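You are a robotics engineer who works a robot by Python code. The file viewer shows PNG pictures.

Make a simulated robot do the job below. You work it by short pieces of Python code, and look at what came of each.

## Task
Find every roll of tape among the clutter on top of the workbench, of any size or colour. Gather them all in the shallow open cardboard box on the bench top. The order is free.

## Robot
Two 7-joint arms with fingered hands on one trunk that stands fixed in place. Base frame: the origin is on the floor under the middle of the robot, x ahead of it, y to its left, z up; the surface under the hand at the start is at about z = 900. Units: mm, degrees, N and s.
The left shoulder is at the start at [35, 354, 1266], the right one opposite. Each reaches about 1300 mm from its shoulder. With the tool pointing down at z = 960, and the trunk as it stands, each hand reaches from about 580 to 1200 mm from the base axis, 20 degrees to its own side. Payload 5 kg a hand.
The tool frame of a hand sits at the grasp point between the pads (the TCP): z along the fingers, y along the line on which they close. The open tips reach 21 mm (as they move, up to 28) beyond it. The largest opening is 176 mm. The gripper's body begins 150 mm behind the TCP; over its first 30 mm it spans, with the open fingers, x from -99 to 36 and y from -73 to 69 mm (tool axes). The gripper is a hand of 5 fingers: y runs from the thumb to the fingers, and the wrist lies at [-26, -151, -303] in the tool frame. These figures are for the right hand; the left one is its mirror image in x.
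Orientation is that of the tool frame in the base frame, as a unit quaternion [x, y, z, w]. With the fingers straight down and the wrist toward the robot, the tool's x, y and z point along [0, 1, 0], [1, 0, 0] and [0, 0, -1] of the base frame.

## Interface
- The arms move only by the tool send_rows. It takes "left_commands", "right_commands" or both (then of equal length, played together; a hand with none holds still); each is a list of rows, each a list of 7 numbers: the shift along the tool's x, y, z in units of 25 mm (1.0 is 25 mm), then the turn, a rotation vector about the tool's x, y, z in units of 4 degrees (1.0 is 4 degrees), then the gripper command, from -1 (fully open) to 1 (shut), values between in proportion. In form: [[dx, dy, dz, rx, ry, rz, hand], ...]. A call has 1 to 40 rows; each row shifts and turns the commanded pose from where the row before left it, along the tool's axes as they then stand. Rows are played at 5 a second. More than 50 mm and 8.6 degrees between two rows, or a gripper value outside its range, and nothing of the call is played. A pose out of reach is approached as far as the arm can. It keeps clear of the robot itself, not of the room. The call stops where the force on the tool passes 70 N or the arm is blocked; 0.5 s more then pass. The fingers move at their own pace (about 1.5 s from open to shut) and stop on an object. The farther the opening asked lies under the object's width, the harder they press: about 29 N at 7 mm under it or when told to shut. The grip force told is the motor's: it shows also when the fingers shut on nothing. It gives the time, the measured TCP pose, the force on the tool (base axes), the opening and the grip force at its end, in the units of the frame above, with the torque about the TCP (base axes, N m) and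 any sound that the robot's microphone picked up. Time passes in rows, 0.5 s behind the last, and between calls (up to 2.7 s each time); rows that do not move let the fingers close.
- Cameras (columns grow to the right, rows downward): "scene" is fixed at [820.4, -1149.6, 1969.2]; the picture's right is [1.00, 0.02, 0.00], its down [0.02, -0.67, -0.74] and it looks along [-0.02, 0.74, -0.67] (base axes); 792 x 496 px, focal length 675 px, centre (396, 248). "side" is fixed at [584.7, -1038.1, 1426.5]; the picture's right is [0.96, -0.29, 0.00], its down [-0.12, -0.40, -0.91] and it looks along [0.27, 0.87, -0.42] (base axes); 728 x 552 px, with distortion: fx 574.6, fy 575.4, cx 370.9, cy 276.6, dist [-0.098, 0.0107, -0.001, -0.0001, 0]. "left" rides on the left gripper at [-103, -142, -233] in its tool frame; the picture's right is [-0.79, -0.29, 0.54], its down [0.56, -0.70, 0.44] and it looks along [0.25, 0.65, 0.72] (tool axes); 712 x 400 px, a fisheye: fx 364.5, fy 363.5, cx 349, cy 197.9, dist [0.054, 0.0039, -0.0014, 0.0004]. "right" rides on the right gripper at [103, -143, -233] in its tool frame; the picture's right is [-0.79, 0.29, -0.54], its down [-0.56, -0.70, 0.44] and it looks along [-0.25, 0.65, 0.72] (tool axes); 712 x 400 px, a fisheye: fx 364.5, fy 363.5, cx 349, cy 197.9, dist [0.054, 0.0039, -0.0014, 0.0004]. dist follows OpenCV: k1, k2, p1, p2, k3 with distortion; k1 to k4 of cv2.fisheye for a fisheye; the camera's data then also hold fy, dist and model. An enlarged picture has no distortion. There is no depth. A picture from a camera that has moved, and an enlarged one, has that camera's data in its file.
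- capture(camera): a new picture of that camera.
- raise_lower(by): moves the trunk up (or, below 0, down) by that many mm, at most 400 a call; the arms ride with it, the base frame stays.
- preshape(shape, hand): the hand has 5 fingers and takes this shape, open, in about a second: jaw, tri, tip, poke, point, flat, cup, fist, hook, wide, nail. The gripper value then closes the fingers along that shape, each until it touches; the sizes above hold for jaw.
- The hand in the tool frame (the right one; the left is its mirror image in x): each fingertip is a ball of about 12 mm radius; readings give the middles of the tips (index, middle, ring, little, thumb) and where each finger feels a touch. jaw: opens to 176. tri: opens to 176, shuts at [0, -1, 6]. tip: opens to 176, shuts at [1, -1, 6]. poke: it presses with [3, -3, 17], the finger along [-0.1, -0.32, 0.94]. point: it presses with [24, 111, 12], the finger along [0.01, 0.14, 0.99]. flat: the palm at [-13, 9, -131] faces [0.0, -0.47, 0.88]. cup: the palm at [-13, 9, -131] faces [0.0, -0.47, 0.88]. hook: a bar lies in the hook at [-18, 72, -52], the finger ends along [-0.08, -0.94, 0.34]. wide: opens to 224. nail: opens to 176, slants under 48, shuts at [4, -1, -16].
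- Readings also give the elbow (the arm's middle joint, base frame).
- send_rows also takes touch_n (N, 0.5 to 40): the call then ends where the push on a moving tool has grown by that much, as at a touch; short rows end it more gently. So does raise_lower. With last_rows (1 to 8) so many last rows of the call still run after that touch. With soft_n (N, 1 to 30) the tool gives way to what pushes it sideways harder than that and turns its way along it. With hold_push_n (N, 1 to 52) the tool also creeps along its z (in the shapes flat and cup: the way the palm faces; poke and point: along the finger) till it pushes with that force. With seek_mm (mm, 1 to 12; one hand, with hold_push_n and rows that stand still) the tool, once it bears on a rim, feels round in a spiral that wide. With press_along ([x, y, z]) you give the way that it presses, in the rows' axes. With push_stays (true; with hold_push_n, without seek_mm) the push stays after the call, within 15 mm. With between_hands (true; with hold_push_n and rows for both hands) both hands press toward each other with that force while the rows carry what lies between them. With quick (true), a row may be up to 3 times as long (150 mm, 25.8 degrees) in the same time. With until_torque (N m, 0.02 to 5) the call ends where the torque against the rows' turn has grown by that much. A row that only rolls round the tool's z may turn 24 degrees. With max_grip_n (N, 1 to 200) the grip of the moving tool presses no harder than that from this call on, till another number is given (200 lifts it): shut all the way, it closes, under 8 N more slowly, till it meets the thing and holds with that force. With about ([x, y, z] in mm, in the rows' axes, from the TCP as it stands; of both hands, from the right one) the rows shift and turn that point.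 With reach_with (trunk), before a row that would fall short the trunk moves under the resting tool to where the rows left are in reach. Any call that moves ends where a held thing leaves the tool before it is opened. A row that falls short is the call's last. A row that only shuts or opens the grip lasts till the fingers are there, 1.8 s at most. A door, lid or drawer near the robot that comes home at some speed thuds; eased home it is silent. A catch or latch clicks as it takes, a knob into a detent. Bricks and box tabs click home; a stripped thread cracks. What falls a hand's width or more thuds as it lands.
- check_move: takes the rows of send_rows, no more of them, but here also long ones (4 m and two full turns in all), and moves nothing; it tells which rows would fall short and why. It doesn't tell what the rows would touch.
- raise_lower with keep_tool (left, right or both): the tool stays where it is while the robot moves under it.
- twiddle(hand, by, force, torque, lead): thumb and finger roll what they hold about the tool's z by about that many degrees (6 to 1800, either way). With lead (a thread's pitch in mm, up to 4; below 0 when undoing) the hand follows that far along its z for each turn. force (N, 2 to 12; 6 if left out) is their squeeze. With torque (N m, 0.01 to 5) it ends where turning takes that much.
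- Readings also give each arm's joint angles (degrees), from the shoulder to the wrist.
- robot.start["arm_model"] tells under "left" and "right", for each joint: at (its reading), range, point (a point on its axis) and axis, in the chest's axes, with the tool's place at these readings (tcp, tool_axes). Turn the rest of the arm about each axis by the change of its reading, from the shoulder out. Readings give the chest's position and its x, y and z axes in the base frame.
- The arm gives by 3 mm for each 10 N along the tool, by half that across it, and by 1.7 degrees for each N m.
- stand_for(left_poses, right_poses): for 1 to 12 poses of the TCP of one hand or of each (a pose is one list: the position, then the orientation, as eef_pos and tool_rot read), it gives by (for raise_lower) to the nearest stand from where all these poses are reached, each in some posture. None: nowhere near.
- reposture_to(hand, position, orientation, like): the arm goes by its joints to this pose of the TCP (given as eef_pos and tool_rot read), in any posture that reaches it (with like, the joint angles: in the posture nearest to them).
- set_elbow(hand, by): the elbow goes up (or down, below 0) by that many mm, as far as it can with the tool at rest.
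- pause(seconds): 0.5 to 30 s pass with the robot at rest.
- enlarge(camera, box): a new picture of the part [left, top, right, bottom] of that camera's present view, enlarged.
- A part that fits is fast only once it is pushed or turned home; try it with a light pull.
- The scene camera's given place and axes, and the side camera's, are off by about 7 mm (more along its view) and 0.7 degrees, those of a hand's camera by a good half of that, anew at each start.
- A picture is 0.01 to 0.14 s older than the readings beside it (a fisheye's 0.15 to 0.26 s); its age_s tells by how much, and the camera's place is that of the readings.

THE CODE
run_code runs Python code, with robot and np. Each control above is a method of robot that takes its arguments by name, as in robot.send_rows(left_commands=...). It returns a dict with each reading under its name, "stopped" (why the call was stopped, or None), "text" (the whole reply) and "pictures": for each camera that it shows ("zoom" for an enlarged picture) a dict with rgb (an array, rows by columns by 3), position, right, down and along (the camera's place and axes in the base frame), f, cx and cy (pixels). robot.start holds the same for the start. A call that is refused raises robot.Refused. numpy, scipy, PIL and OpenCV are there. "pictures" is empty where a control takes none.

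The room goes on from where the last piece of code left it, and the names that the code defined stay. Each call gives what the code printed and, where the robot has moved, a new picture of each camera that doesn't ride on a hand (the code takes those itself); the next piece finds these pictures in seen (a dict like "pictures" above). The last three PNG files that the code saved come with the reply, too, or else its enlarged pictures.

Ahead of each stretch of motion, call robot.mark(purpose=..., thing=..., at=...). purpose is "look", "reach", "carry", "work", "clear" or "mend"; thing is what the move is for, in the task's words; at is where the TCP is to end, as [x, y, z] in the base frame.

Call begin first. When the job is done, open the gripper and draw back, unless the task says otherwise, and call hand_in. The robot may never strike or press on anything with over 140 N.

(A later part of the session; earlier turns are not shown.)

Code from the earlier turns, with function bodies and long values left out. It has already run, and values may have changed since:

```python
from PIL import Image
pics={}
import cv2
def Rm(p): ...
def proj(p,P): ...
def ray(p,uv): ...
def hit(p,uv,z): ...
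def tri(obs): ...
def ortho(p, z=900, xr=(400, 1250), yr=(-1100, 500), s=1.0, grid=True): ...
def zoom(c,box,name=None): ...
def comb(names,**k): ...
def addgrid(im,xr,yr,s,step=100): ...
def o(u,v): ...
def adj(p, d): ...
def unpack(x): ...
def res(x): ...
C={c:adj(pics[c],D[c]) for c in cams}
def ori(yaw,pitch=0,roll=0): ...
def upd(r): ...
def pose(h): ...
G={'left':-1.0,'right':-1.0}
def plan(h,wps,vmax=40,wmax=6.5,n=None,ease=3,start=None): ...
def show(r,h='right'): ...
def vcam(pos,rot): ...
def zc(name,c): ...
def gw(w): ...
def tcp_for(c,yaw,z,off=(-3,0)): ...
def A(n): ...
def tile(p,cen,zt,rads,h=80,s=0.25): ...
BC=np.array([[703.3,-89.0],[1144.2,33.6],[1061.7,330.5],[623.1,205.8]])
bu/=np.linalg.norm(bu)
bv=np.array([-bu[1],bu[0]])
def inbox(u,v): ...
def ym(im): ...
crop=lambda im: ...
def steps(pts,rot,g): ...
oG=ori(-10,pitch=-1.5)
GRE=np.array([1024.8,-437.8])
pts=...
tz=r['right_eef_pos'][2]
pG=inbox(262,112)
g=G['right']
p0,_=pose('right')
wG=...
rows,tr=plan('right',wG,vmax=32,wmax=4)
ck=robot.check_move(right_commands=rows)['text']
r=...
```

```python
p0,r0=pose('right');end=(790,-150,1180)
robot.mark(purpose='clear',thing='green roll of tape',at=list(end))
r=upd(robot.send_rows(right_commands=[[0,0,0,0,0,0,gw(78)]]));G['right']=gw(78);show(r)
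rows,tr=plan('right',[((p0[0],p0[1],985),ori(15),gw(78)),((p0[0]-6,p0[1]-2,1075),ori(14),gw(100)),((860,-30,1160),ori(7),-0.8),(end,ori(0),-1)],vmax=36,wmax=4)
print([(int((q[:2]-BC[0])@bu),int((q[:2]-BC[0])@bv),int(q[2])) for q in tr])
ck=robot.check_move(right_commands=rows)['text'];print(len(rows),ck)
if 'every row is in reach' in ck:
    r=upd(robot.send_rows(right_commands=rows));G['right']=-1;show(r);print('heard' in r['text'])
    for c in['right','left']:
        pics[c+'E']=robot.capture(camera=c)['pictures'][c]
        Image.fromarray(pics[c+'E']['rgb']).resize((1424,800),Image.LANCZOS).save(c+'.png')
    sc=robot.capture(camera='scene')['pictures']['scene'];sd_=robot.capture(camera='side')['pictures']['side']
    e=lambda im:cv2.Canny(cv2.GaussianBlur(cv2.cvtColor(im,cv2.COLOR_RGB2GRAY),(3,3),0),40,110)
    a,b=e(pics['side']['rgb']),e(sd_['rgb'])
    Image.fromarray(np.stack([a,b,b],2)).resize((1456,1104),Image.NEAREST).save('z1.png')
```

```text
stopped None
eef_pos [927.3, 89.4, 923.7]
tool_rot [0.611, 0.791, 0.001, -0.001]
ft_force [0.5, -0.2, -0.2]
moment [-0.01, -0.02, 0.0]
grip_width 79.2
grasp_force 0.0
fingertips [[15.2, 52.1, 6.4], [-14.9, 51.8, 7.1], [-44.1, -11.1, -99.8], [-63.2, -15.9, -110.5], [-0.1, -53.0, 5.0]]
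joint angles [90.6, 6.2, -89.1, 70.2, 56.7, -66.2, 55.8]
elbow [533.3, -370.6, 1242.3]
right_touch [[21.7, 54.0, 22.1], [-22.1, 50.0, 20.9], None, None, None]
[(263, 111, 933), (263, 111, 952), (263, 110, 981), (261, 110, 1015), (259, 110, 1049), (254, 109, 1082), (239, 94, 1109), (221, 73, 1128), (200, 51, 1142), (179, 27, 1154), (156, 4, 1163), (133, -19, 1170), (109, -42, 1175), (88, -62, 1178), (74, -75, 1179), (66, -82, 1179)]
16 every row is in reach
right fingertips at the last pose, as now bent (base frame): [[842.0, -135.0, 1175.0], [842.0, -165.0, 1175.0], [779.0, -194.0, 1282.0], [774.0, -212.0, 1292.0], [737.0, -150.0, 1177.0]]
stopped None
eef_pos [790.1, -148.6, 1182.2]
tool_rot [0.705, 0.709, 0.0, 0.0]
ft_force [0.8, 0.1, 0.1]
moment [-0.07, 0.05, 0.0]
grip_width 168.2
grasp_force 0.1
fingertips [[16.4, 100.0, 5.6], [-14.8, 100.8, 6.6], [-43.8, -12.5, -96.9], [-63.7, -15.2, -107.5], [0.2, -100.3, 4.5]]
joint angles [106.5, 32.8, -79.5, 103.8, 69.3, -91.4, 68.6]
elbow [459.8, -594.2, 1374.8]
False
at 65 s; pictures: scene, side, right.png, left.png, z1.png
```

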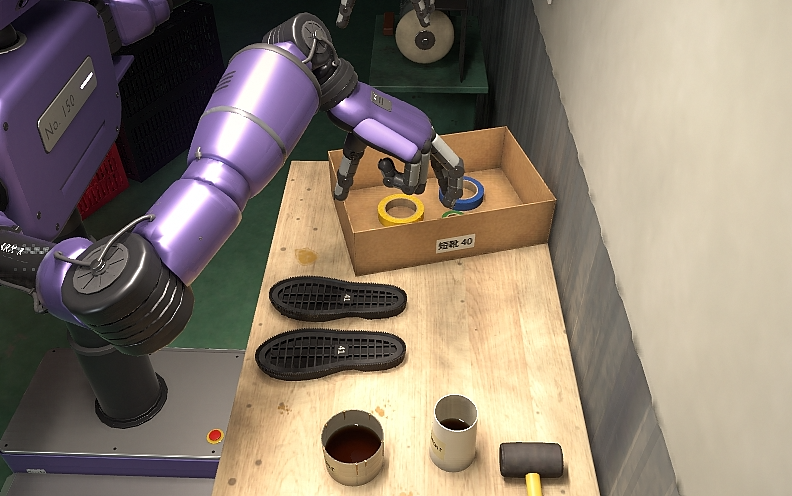

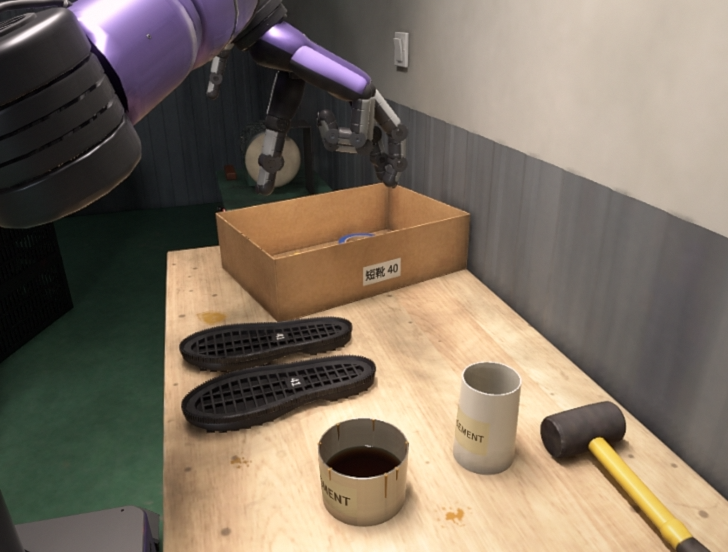

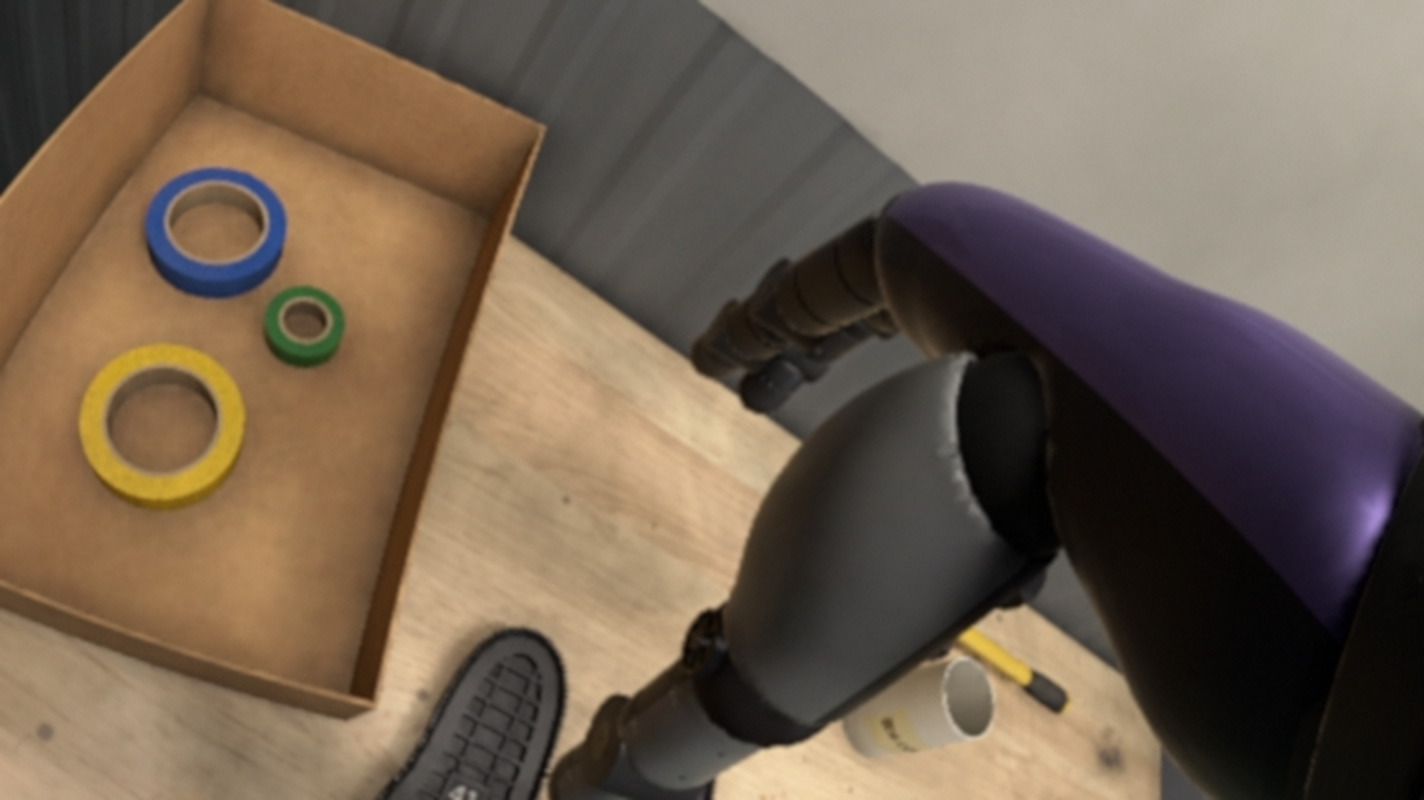

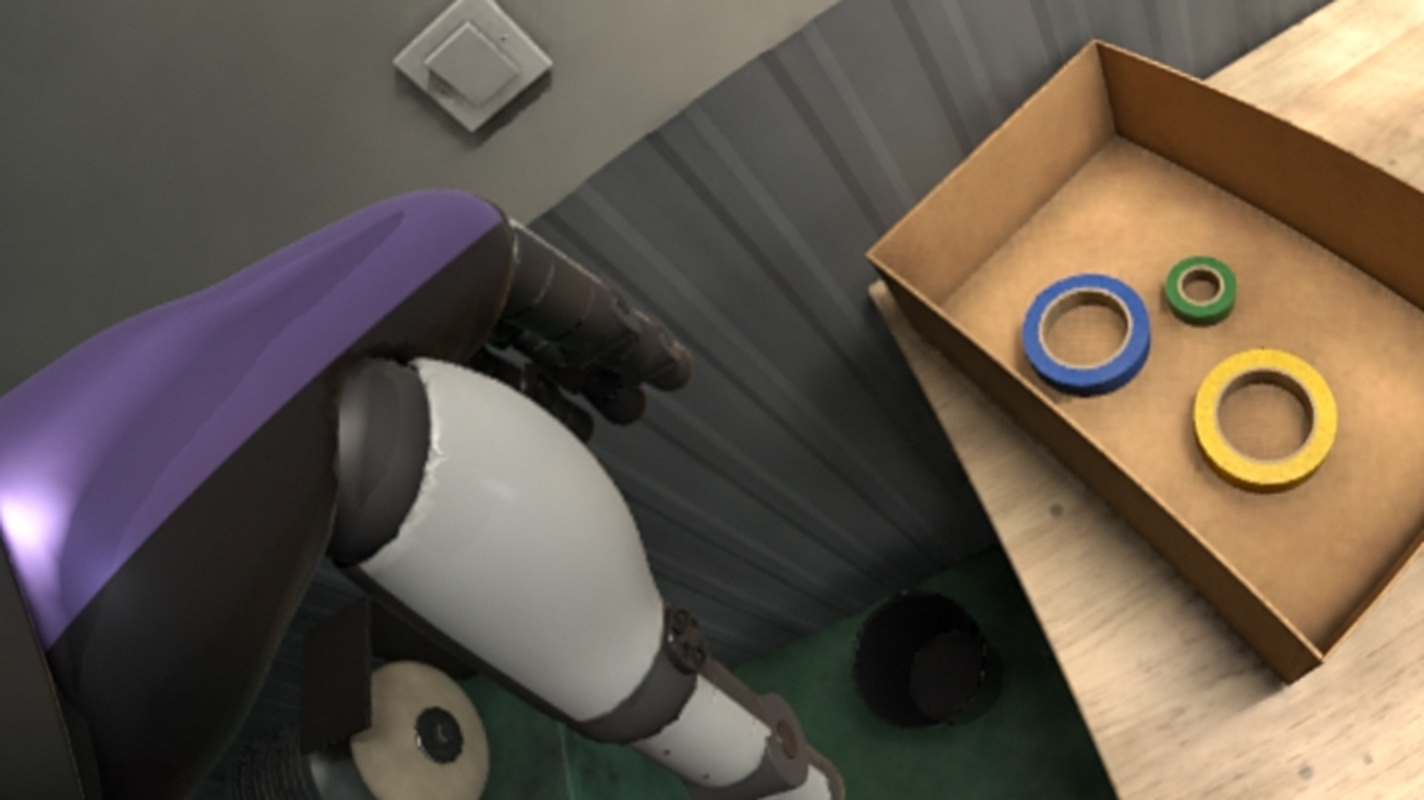

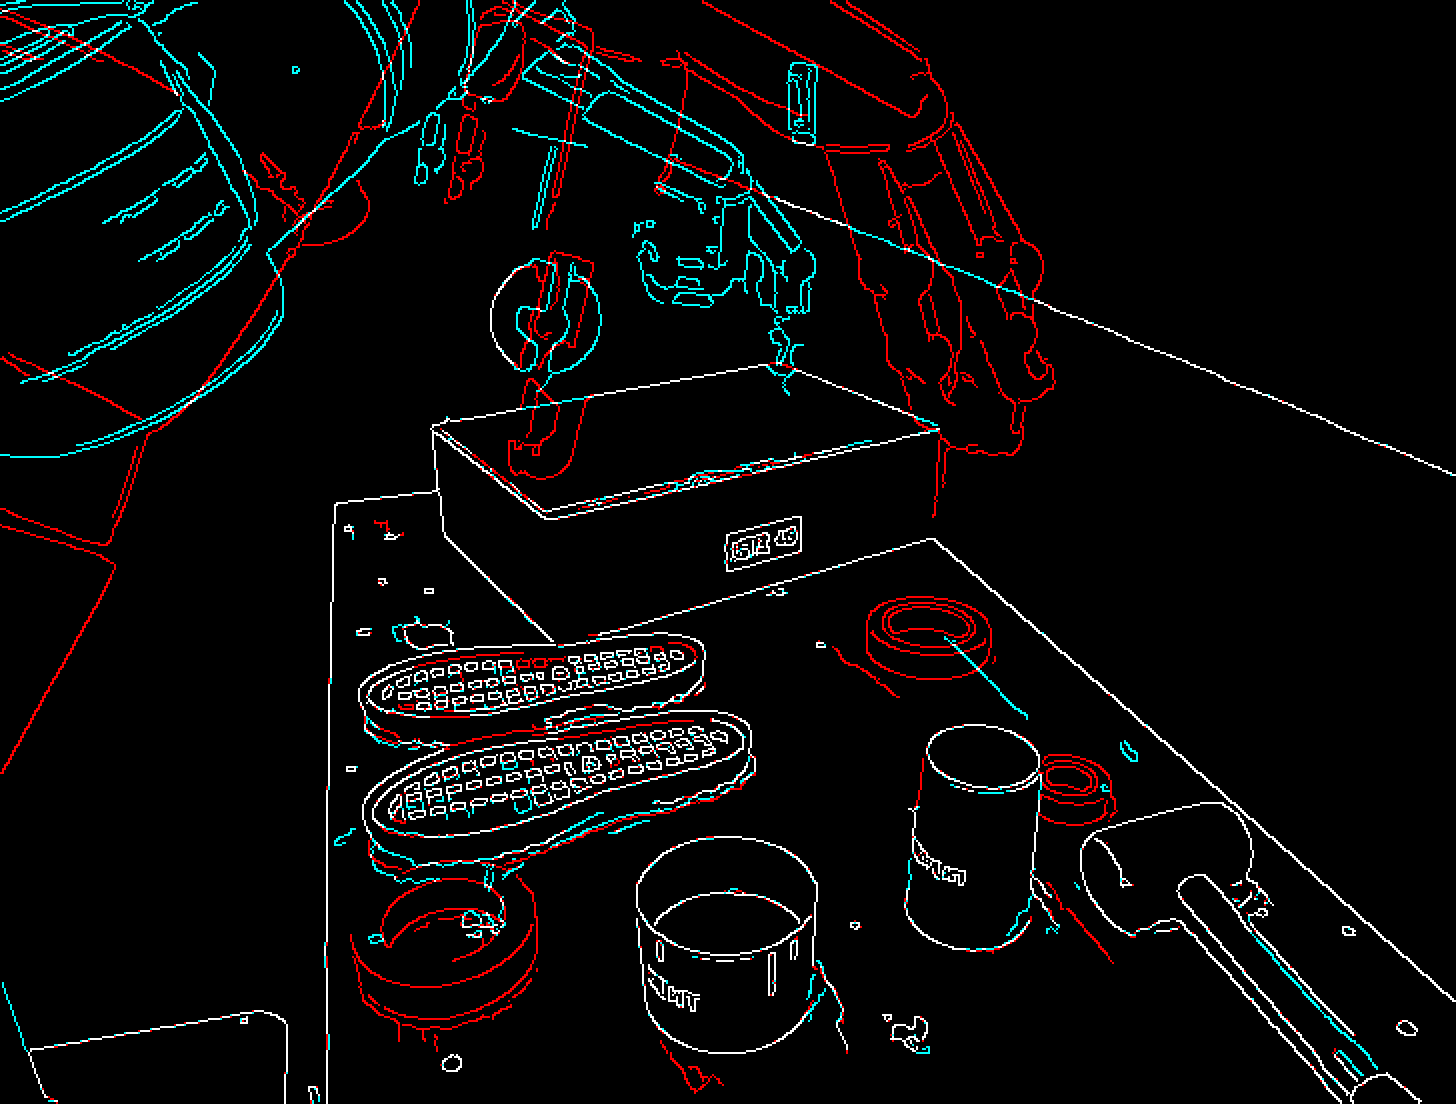

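```python
print('wheel',tri([(C['scene'],(424,36)),(C['side'],(271,160))]))
def hidden(cam,q):
    t=np.linspace(0,1,600)[:,None];L=np.array(cam)+(np.array(q)-np.array(cam))*t
    u=(L[:,:2]-BC[0])@bu;v=(L[:,:2]-BC[0])@bv
    return bool(((u>0)&(u<457.6)&(v>0)&(v<305.5)&(L[:,2]<1030)).any())
def roll_seen(cam,c,rad=28):
    return np.mean([not hidden(cam,(c[0]+rad*np.cos(a),c[1]+rad*np.sin(a),918)) for a in np.linspace(0,6.28,24,endpoint=False)])
spots=[(1112,300),(1117,270),(1120,245)]
for n,p_ in pics.items(): print(n,[round(roll_seen(p_['position'],s),2) for s in spots])
pl=pics['leftE'];tp,tr_=pose('left');cT=tr_.inv().apply(np.array(pl['position'])-tp);cR=tr_.inv().apply(Rm(pl))
for pos,yw in [((900,650,1250),-15),((930,620,1250),-20),((900,700,1250),-10)]:
    q=dict(pl);q['position']=np.array(pos)+ori(yw).apply(cT);q['right'],q['down'],q['along']=ori(yw).apply(cR)
    rows,_=plan('left',[(pos,ori(yw),-1)],vmax=36)
    print(pos,yw,[round(roll_seen(q['position'],s),2) for s in spots],proj(q,[1115,290,910]).round(),robot.check_move(left_commands=rows)['text'])
Image.fromarray(zoom('left',[410,100,500,190])['rgb']).save('z1.png')
```

```text
wheel (array([ 856.84358384, 1027.51554219,  947.32787983]), [array([-0.7, -0.4]), array([0.7, 0.3])])
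left [np.float64(0.0), np.float64(0.0), np.float64(0.0)]
right [np.float64(0.0), np.float64(0.0), np.float64(0.0)]
scene [np.float64(0.0), np.float64(0.0), np.float64(0.0)]
side [np.float64(0.0), np.float64(0.0), np.float64(0.0)]
right2 [np.float64(0.0), np.float64(0.0), np.float64(0.0)]
left2 [np.float64(0.0), np.float64(0.0), np.float64(0.0)]
right3 [np.float64(0.0), np.float64(0.0), np.float64(0.0)]
right4 [np.float64(0.0), np.float64(0.0), np.float64(0.0)]
right5 [np.float64(0.0), np.float64(0.0), np.float64(0.0)]
right6 [np.float64(0.0), np.float64(0.0), np.float64(0.0)]
right8 [np.float64(0.0), np.float64(0.0), np.float64(0.0)]
right9 [np.float64(0.0), np.float64(0.0), np.float64(0.0)]
right10 [np.float64(0.0), np.float64(0.0), np.float64(0.0)]
rightE [np.float64(0.0), np.float64(0.0), np.float64(0.0)]
leftE [np.float64(0.0), np.float64(0.0), np.float64(0.0)]
(900, 650, 1250) -15 [np.float64(0.58), np.float64(0.38), np.float64(0.12)] [[520. 116.]] every row is in reach
left fingertips at the last pose, as now bent (base frame): [[993.0, 613.0, 1245.0], [1001.0, 642.0, 1244.0], [1010.0, 670.0, 1251.0], [1014.0, 697.0, 1283.0], [802.0, 676.0, 1247.0]]
(930, 620, 1250) -20 [np.float64(0.58), np.float64(0.42), np.float64(0.21)] [[505. 133.]] every row is in reach
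left fingertips at the last pose, as now bent (base frame): [[1020.0, 575.0, 1245.0], [1030.0, 603.0, 1244.0], [1041.0, 630.0, 1251.0], [1047.0, 657.0, 1283.0], [835.0, 655.0, 1247.0]]
(900, 700, 1250) -10 [np.float64(0.67), np.float64(0.46), np.float64(0.29)] [[555. 100.]] every row is in reach
left fingertips at the last pose, as now bent (base frame): [[996.0, 672.0, 1245.0], [1002.0, 701.0, 1244.0], [1008.0, 729.0, 1251.0], [1010.0, 757.0, 1283.0], [801.0, 718.0, 1247.0]]
at 67 s; pictures: scene, side, z1.png
```

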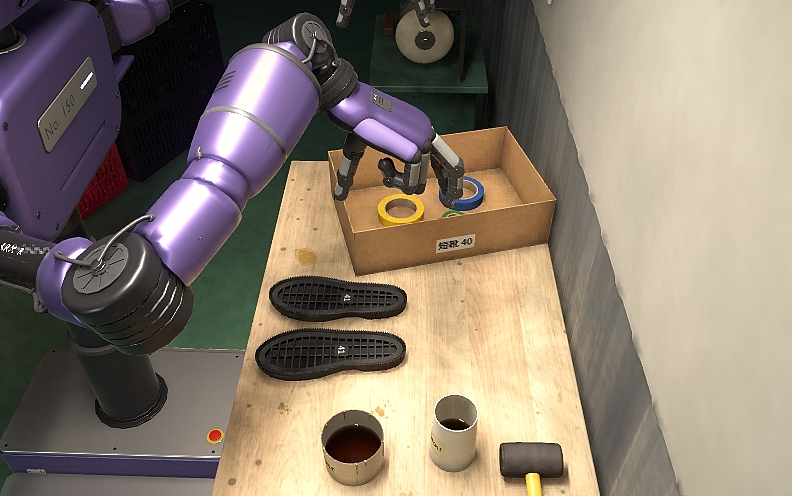

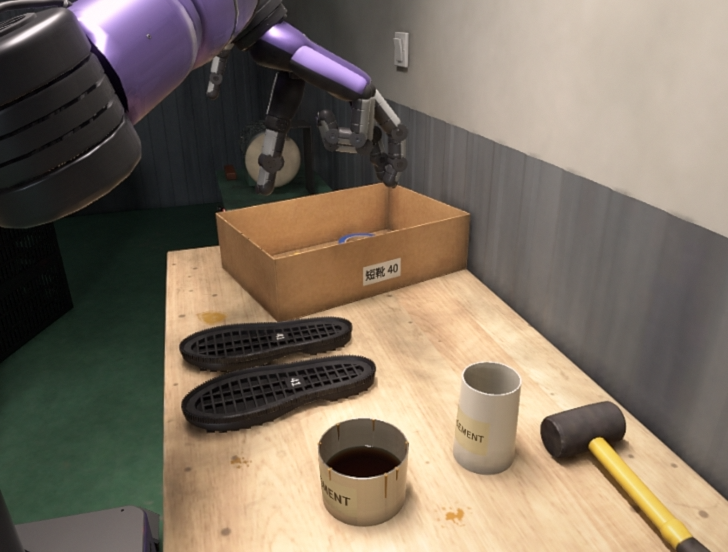

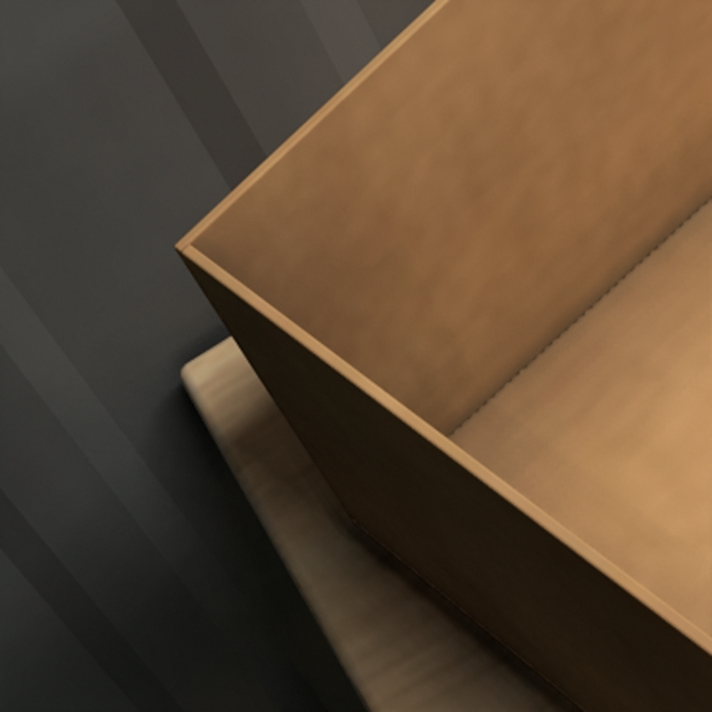

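```python
pos=(915,680,1250)
rows,_=plan('left',[(pos,ori(-15),-1)],vmax=36)
ck=robot.check_move(left_commands=rows)['text'];print(ck)
if 'every row is in reach' in ck:
    robot.mark(purpose='look',thing='any roll of tape behind the cardboard box',at=list(pos))
    r=upd(robot.send_rows(left_commands=rows));show(r,'left');print('heard' in r['text'])
    pl=robot.capture(camera='left')['pictures']['left']
    Image.fromarray(pl['rgb']).resize((1424,800),Image.LANCZOS).save('left.png')
    u,v=proj(pl,[1115,290,910])[0];Image.fromarray(zoom('left',[int(u-50),int(v-50),int(u+50),int(v+50)])['rgb']).save('z1.png')
```

```text
every row is in reach
left fingertips at the last pose, as now bent (base frame): [[1008.0, 643.0, 1245.0], [1016.0, 672.0, 1244.0], [1025.0, 700.0, 1251.0], [1029.0, 727.0, 1283.0], [817.0, 706.0, 1247.0]]
stopped None
eef_pos [914.8, 680.2, 1252.3]
tool_rot [0.794, 0.608, -0.002, -0.001]
ft_force [0.3, -0.2, -0.6]
moment [-0.02, 0.0, -0.01]
grip_width 175.8
grasp_force 0.0
fingertips [[-11.3, 100.0, 5.9], [18.8, 99.9, 6.6], [47.6, 101.2, 0.3], [74.6, 98.3, -31.7], [0.3, -101.4, 4.5]]
joint angles [98.3, 51.1, -53.9, 58.7, 77.2, -88.1, -10.6]
elbow [370.1, 726.1, 1314.2]
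False
at 74 s; pictures: scene, side, left.png, z1.png
```

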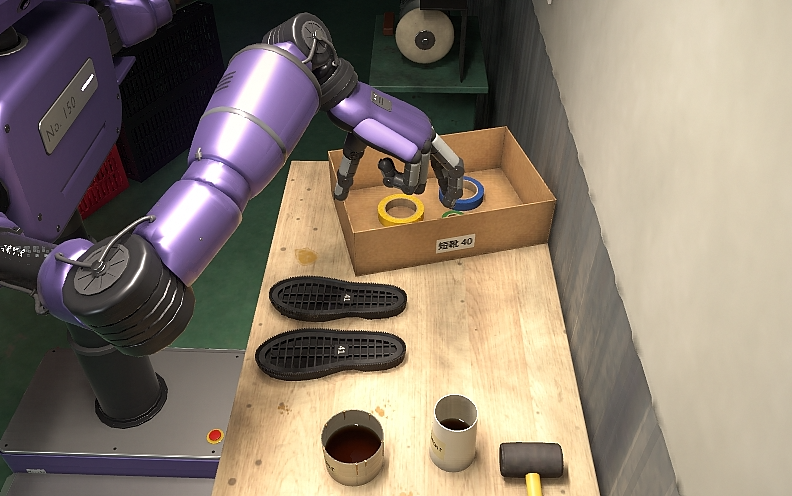

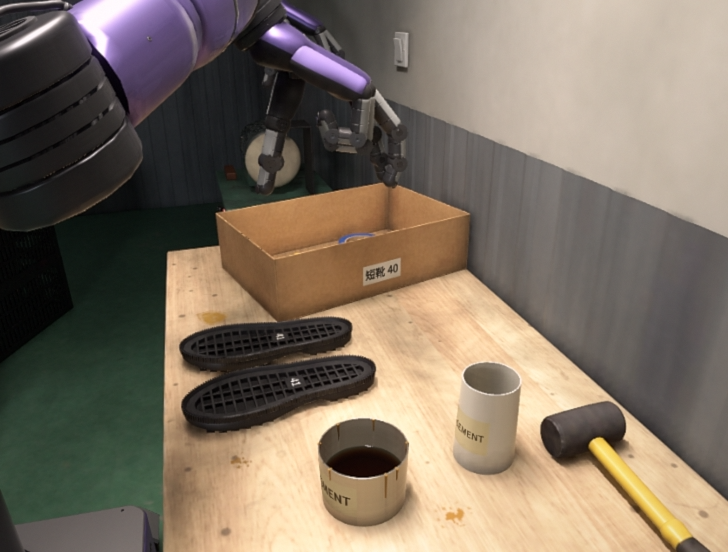

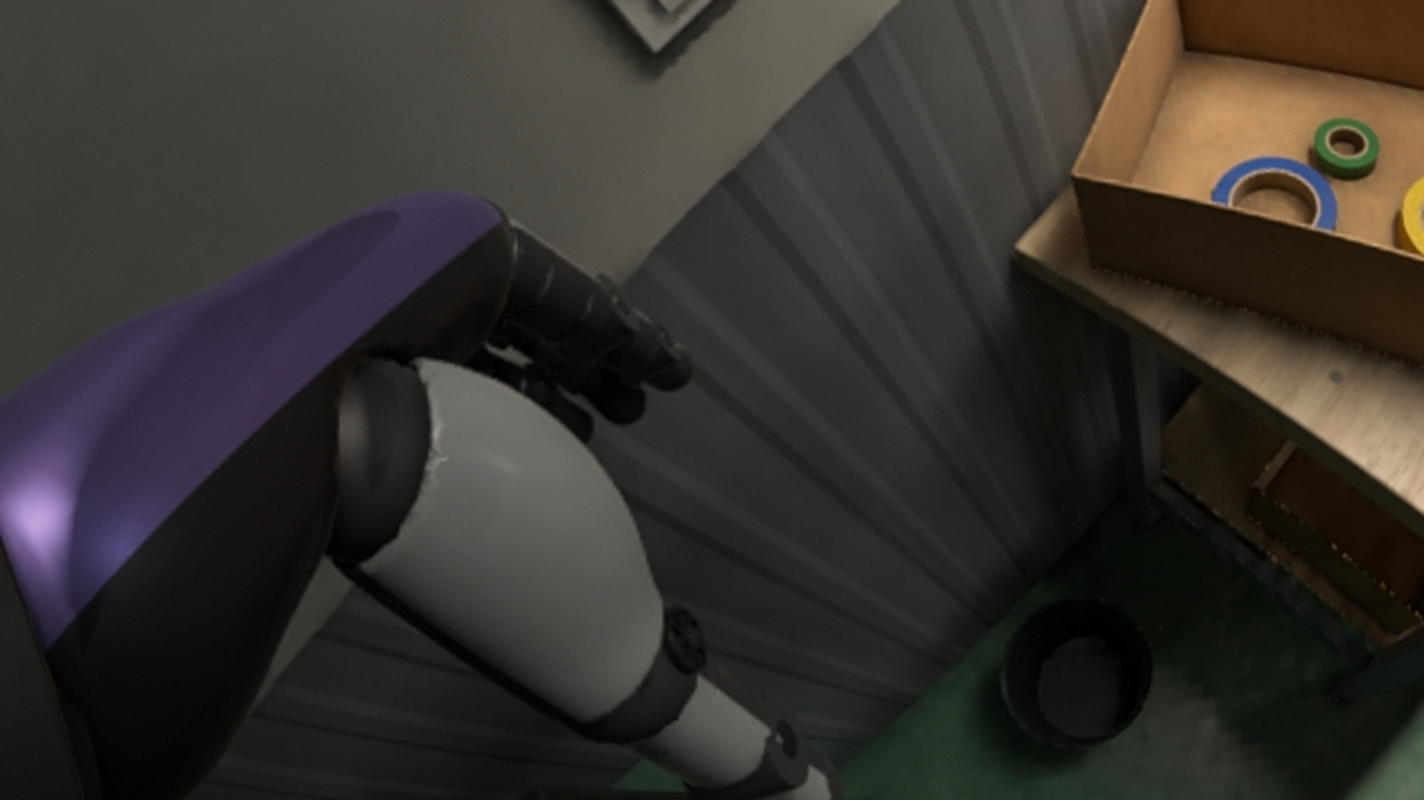

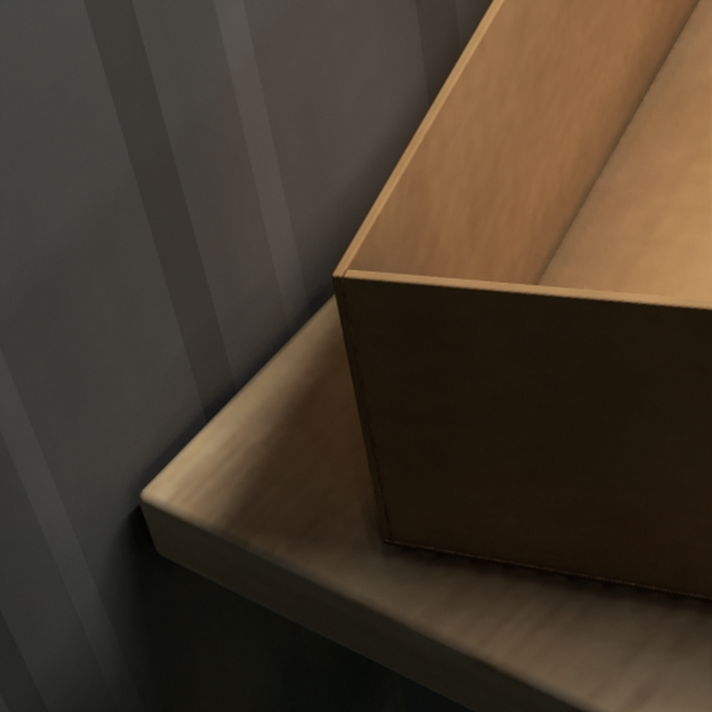

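Request:
hand_in()

```text
Handed in.
```

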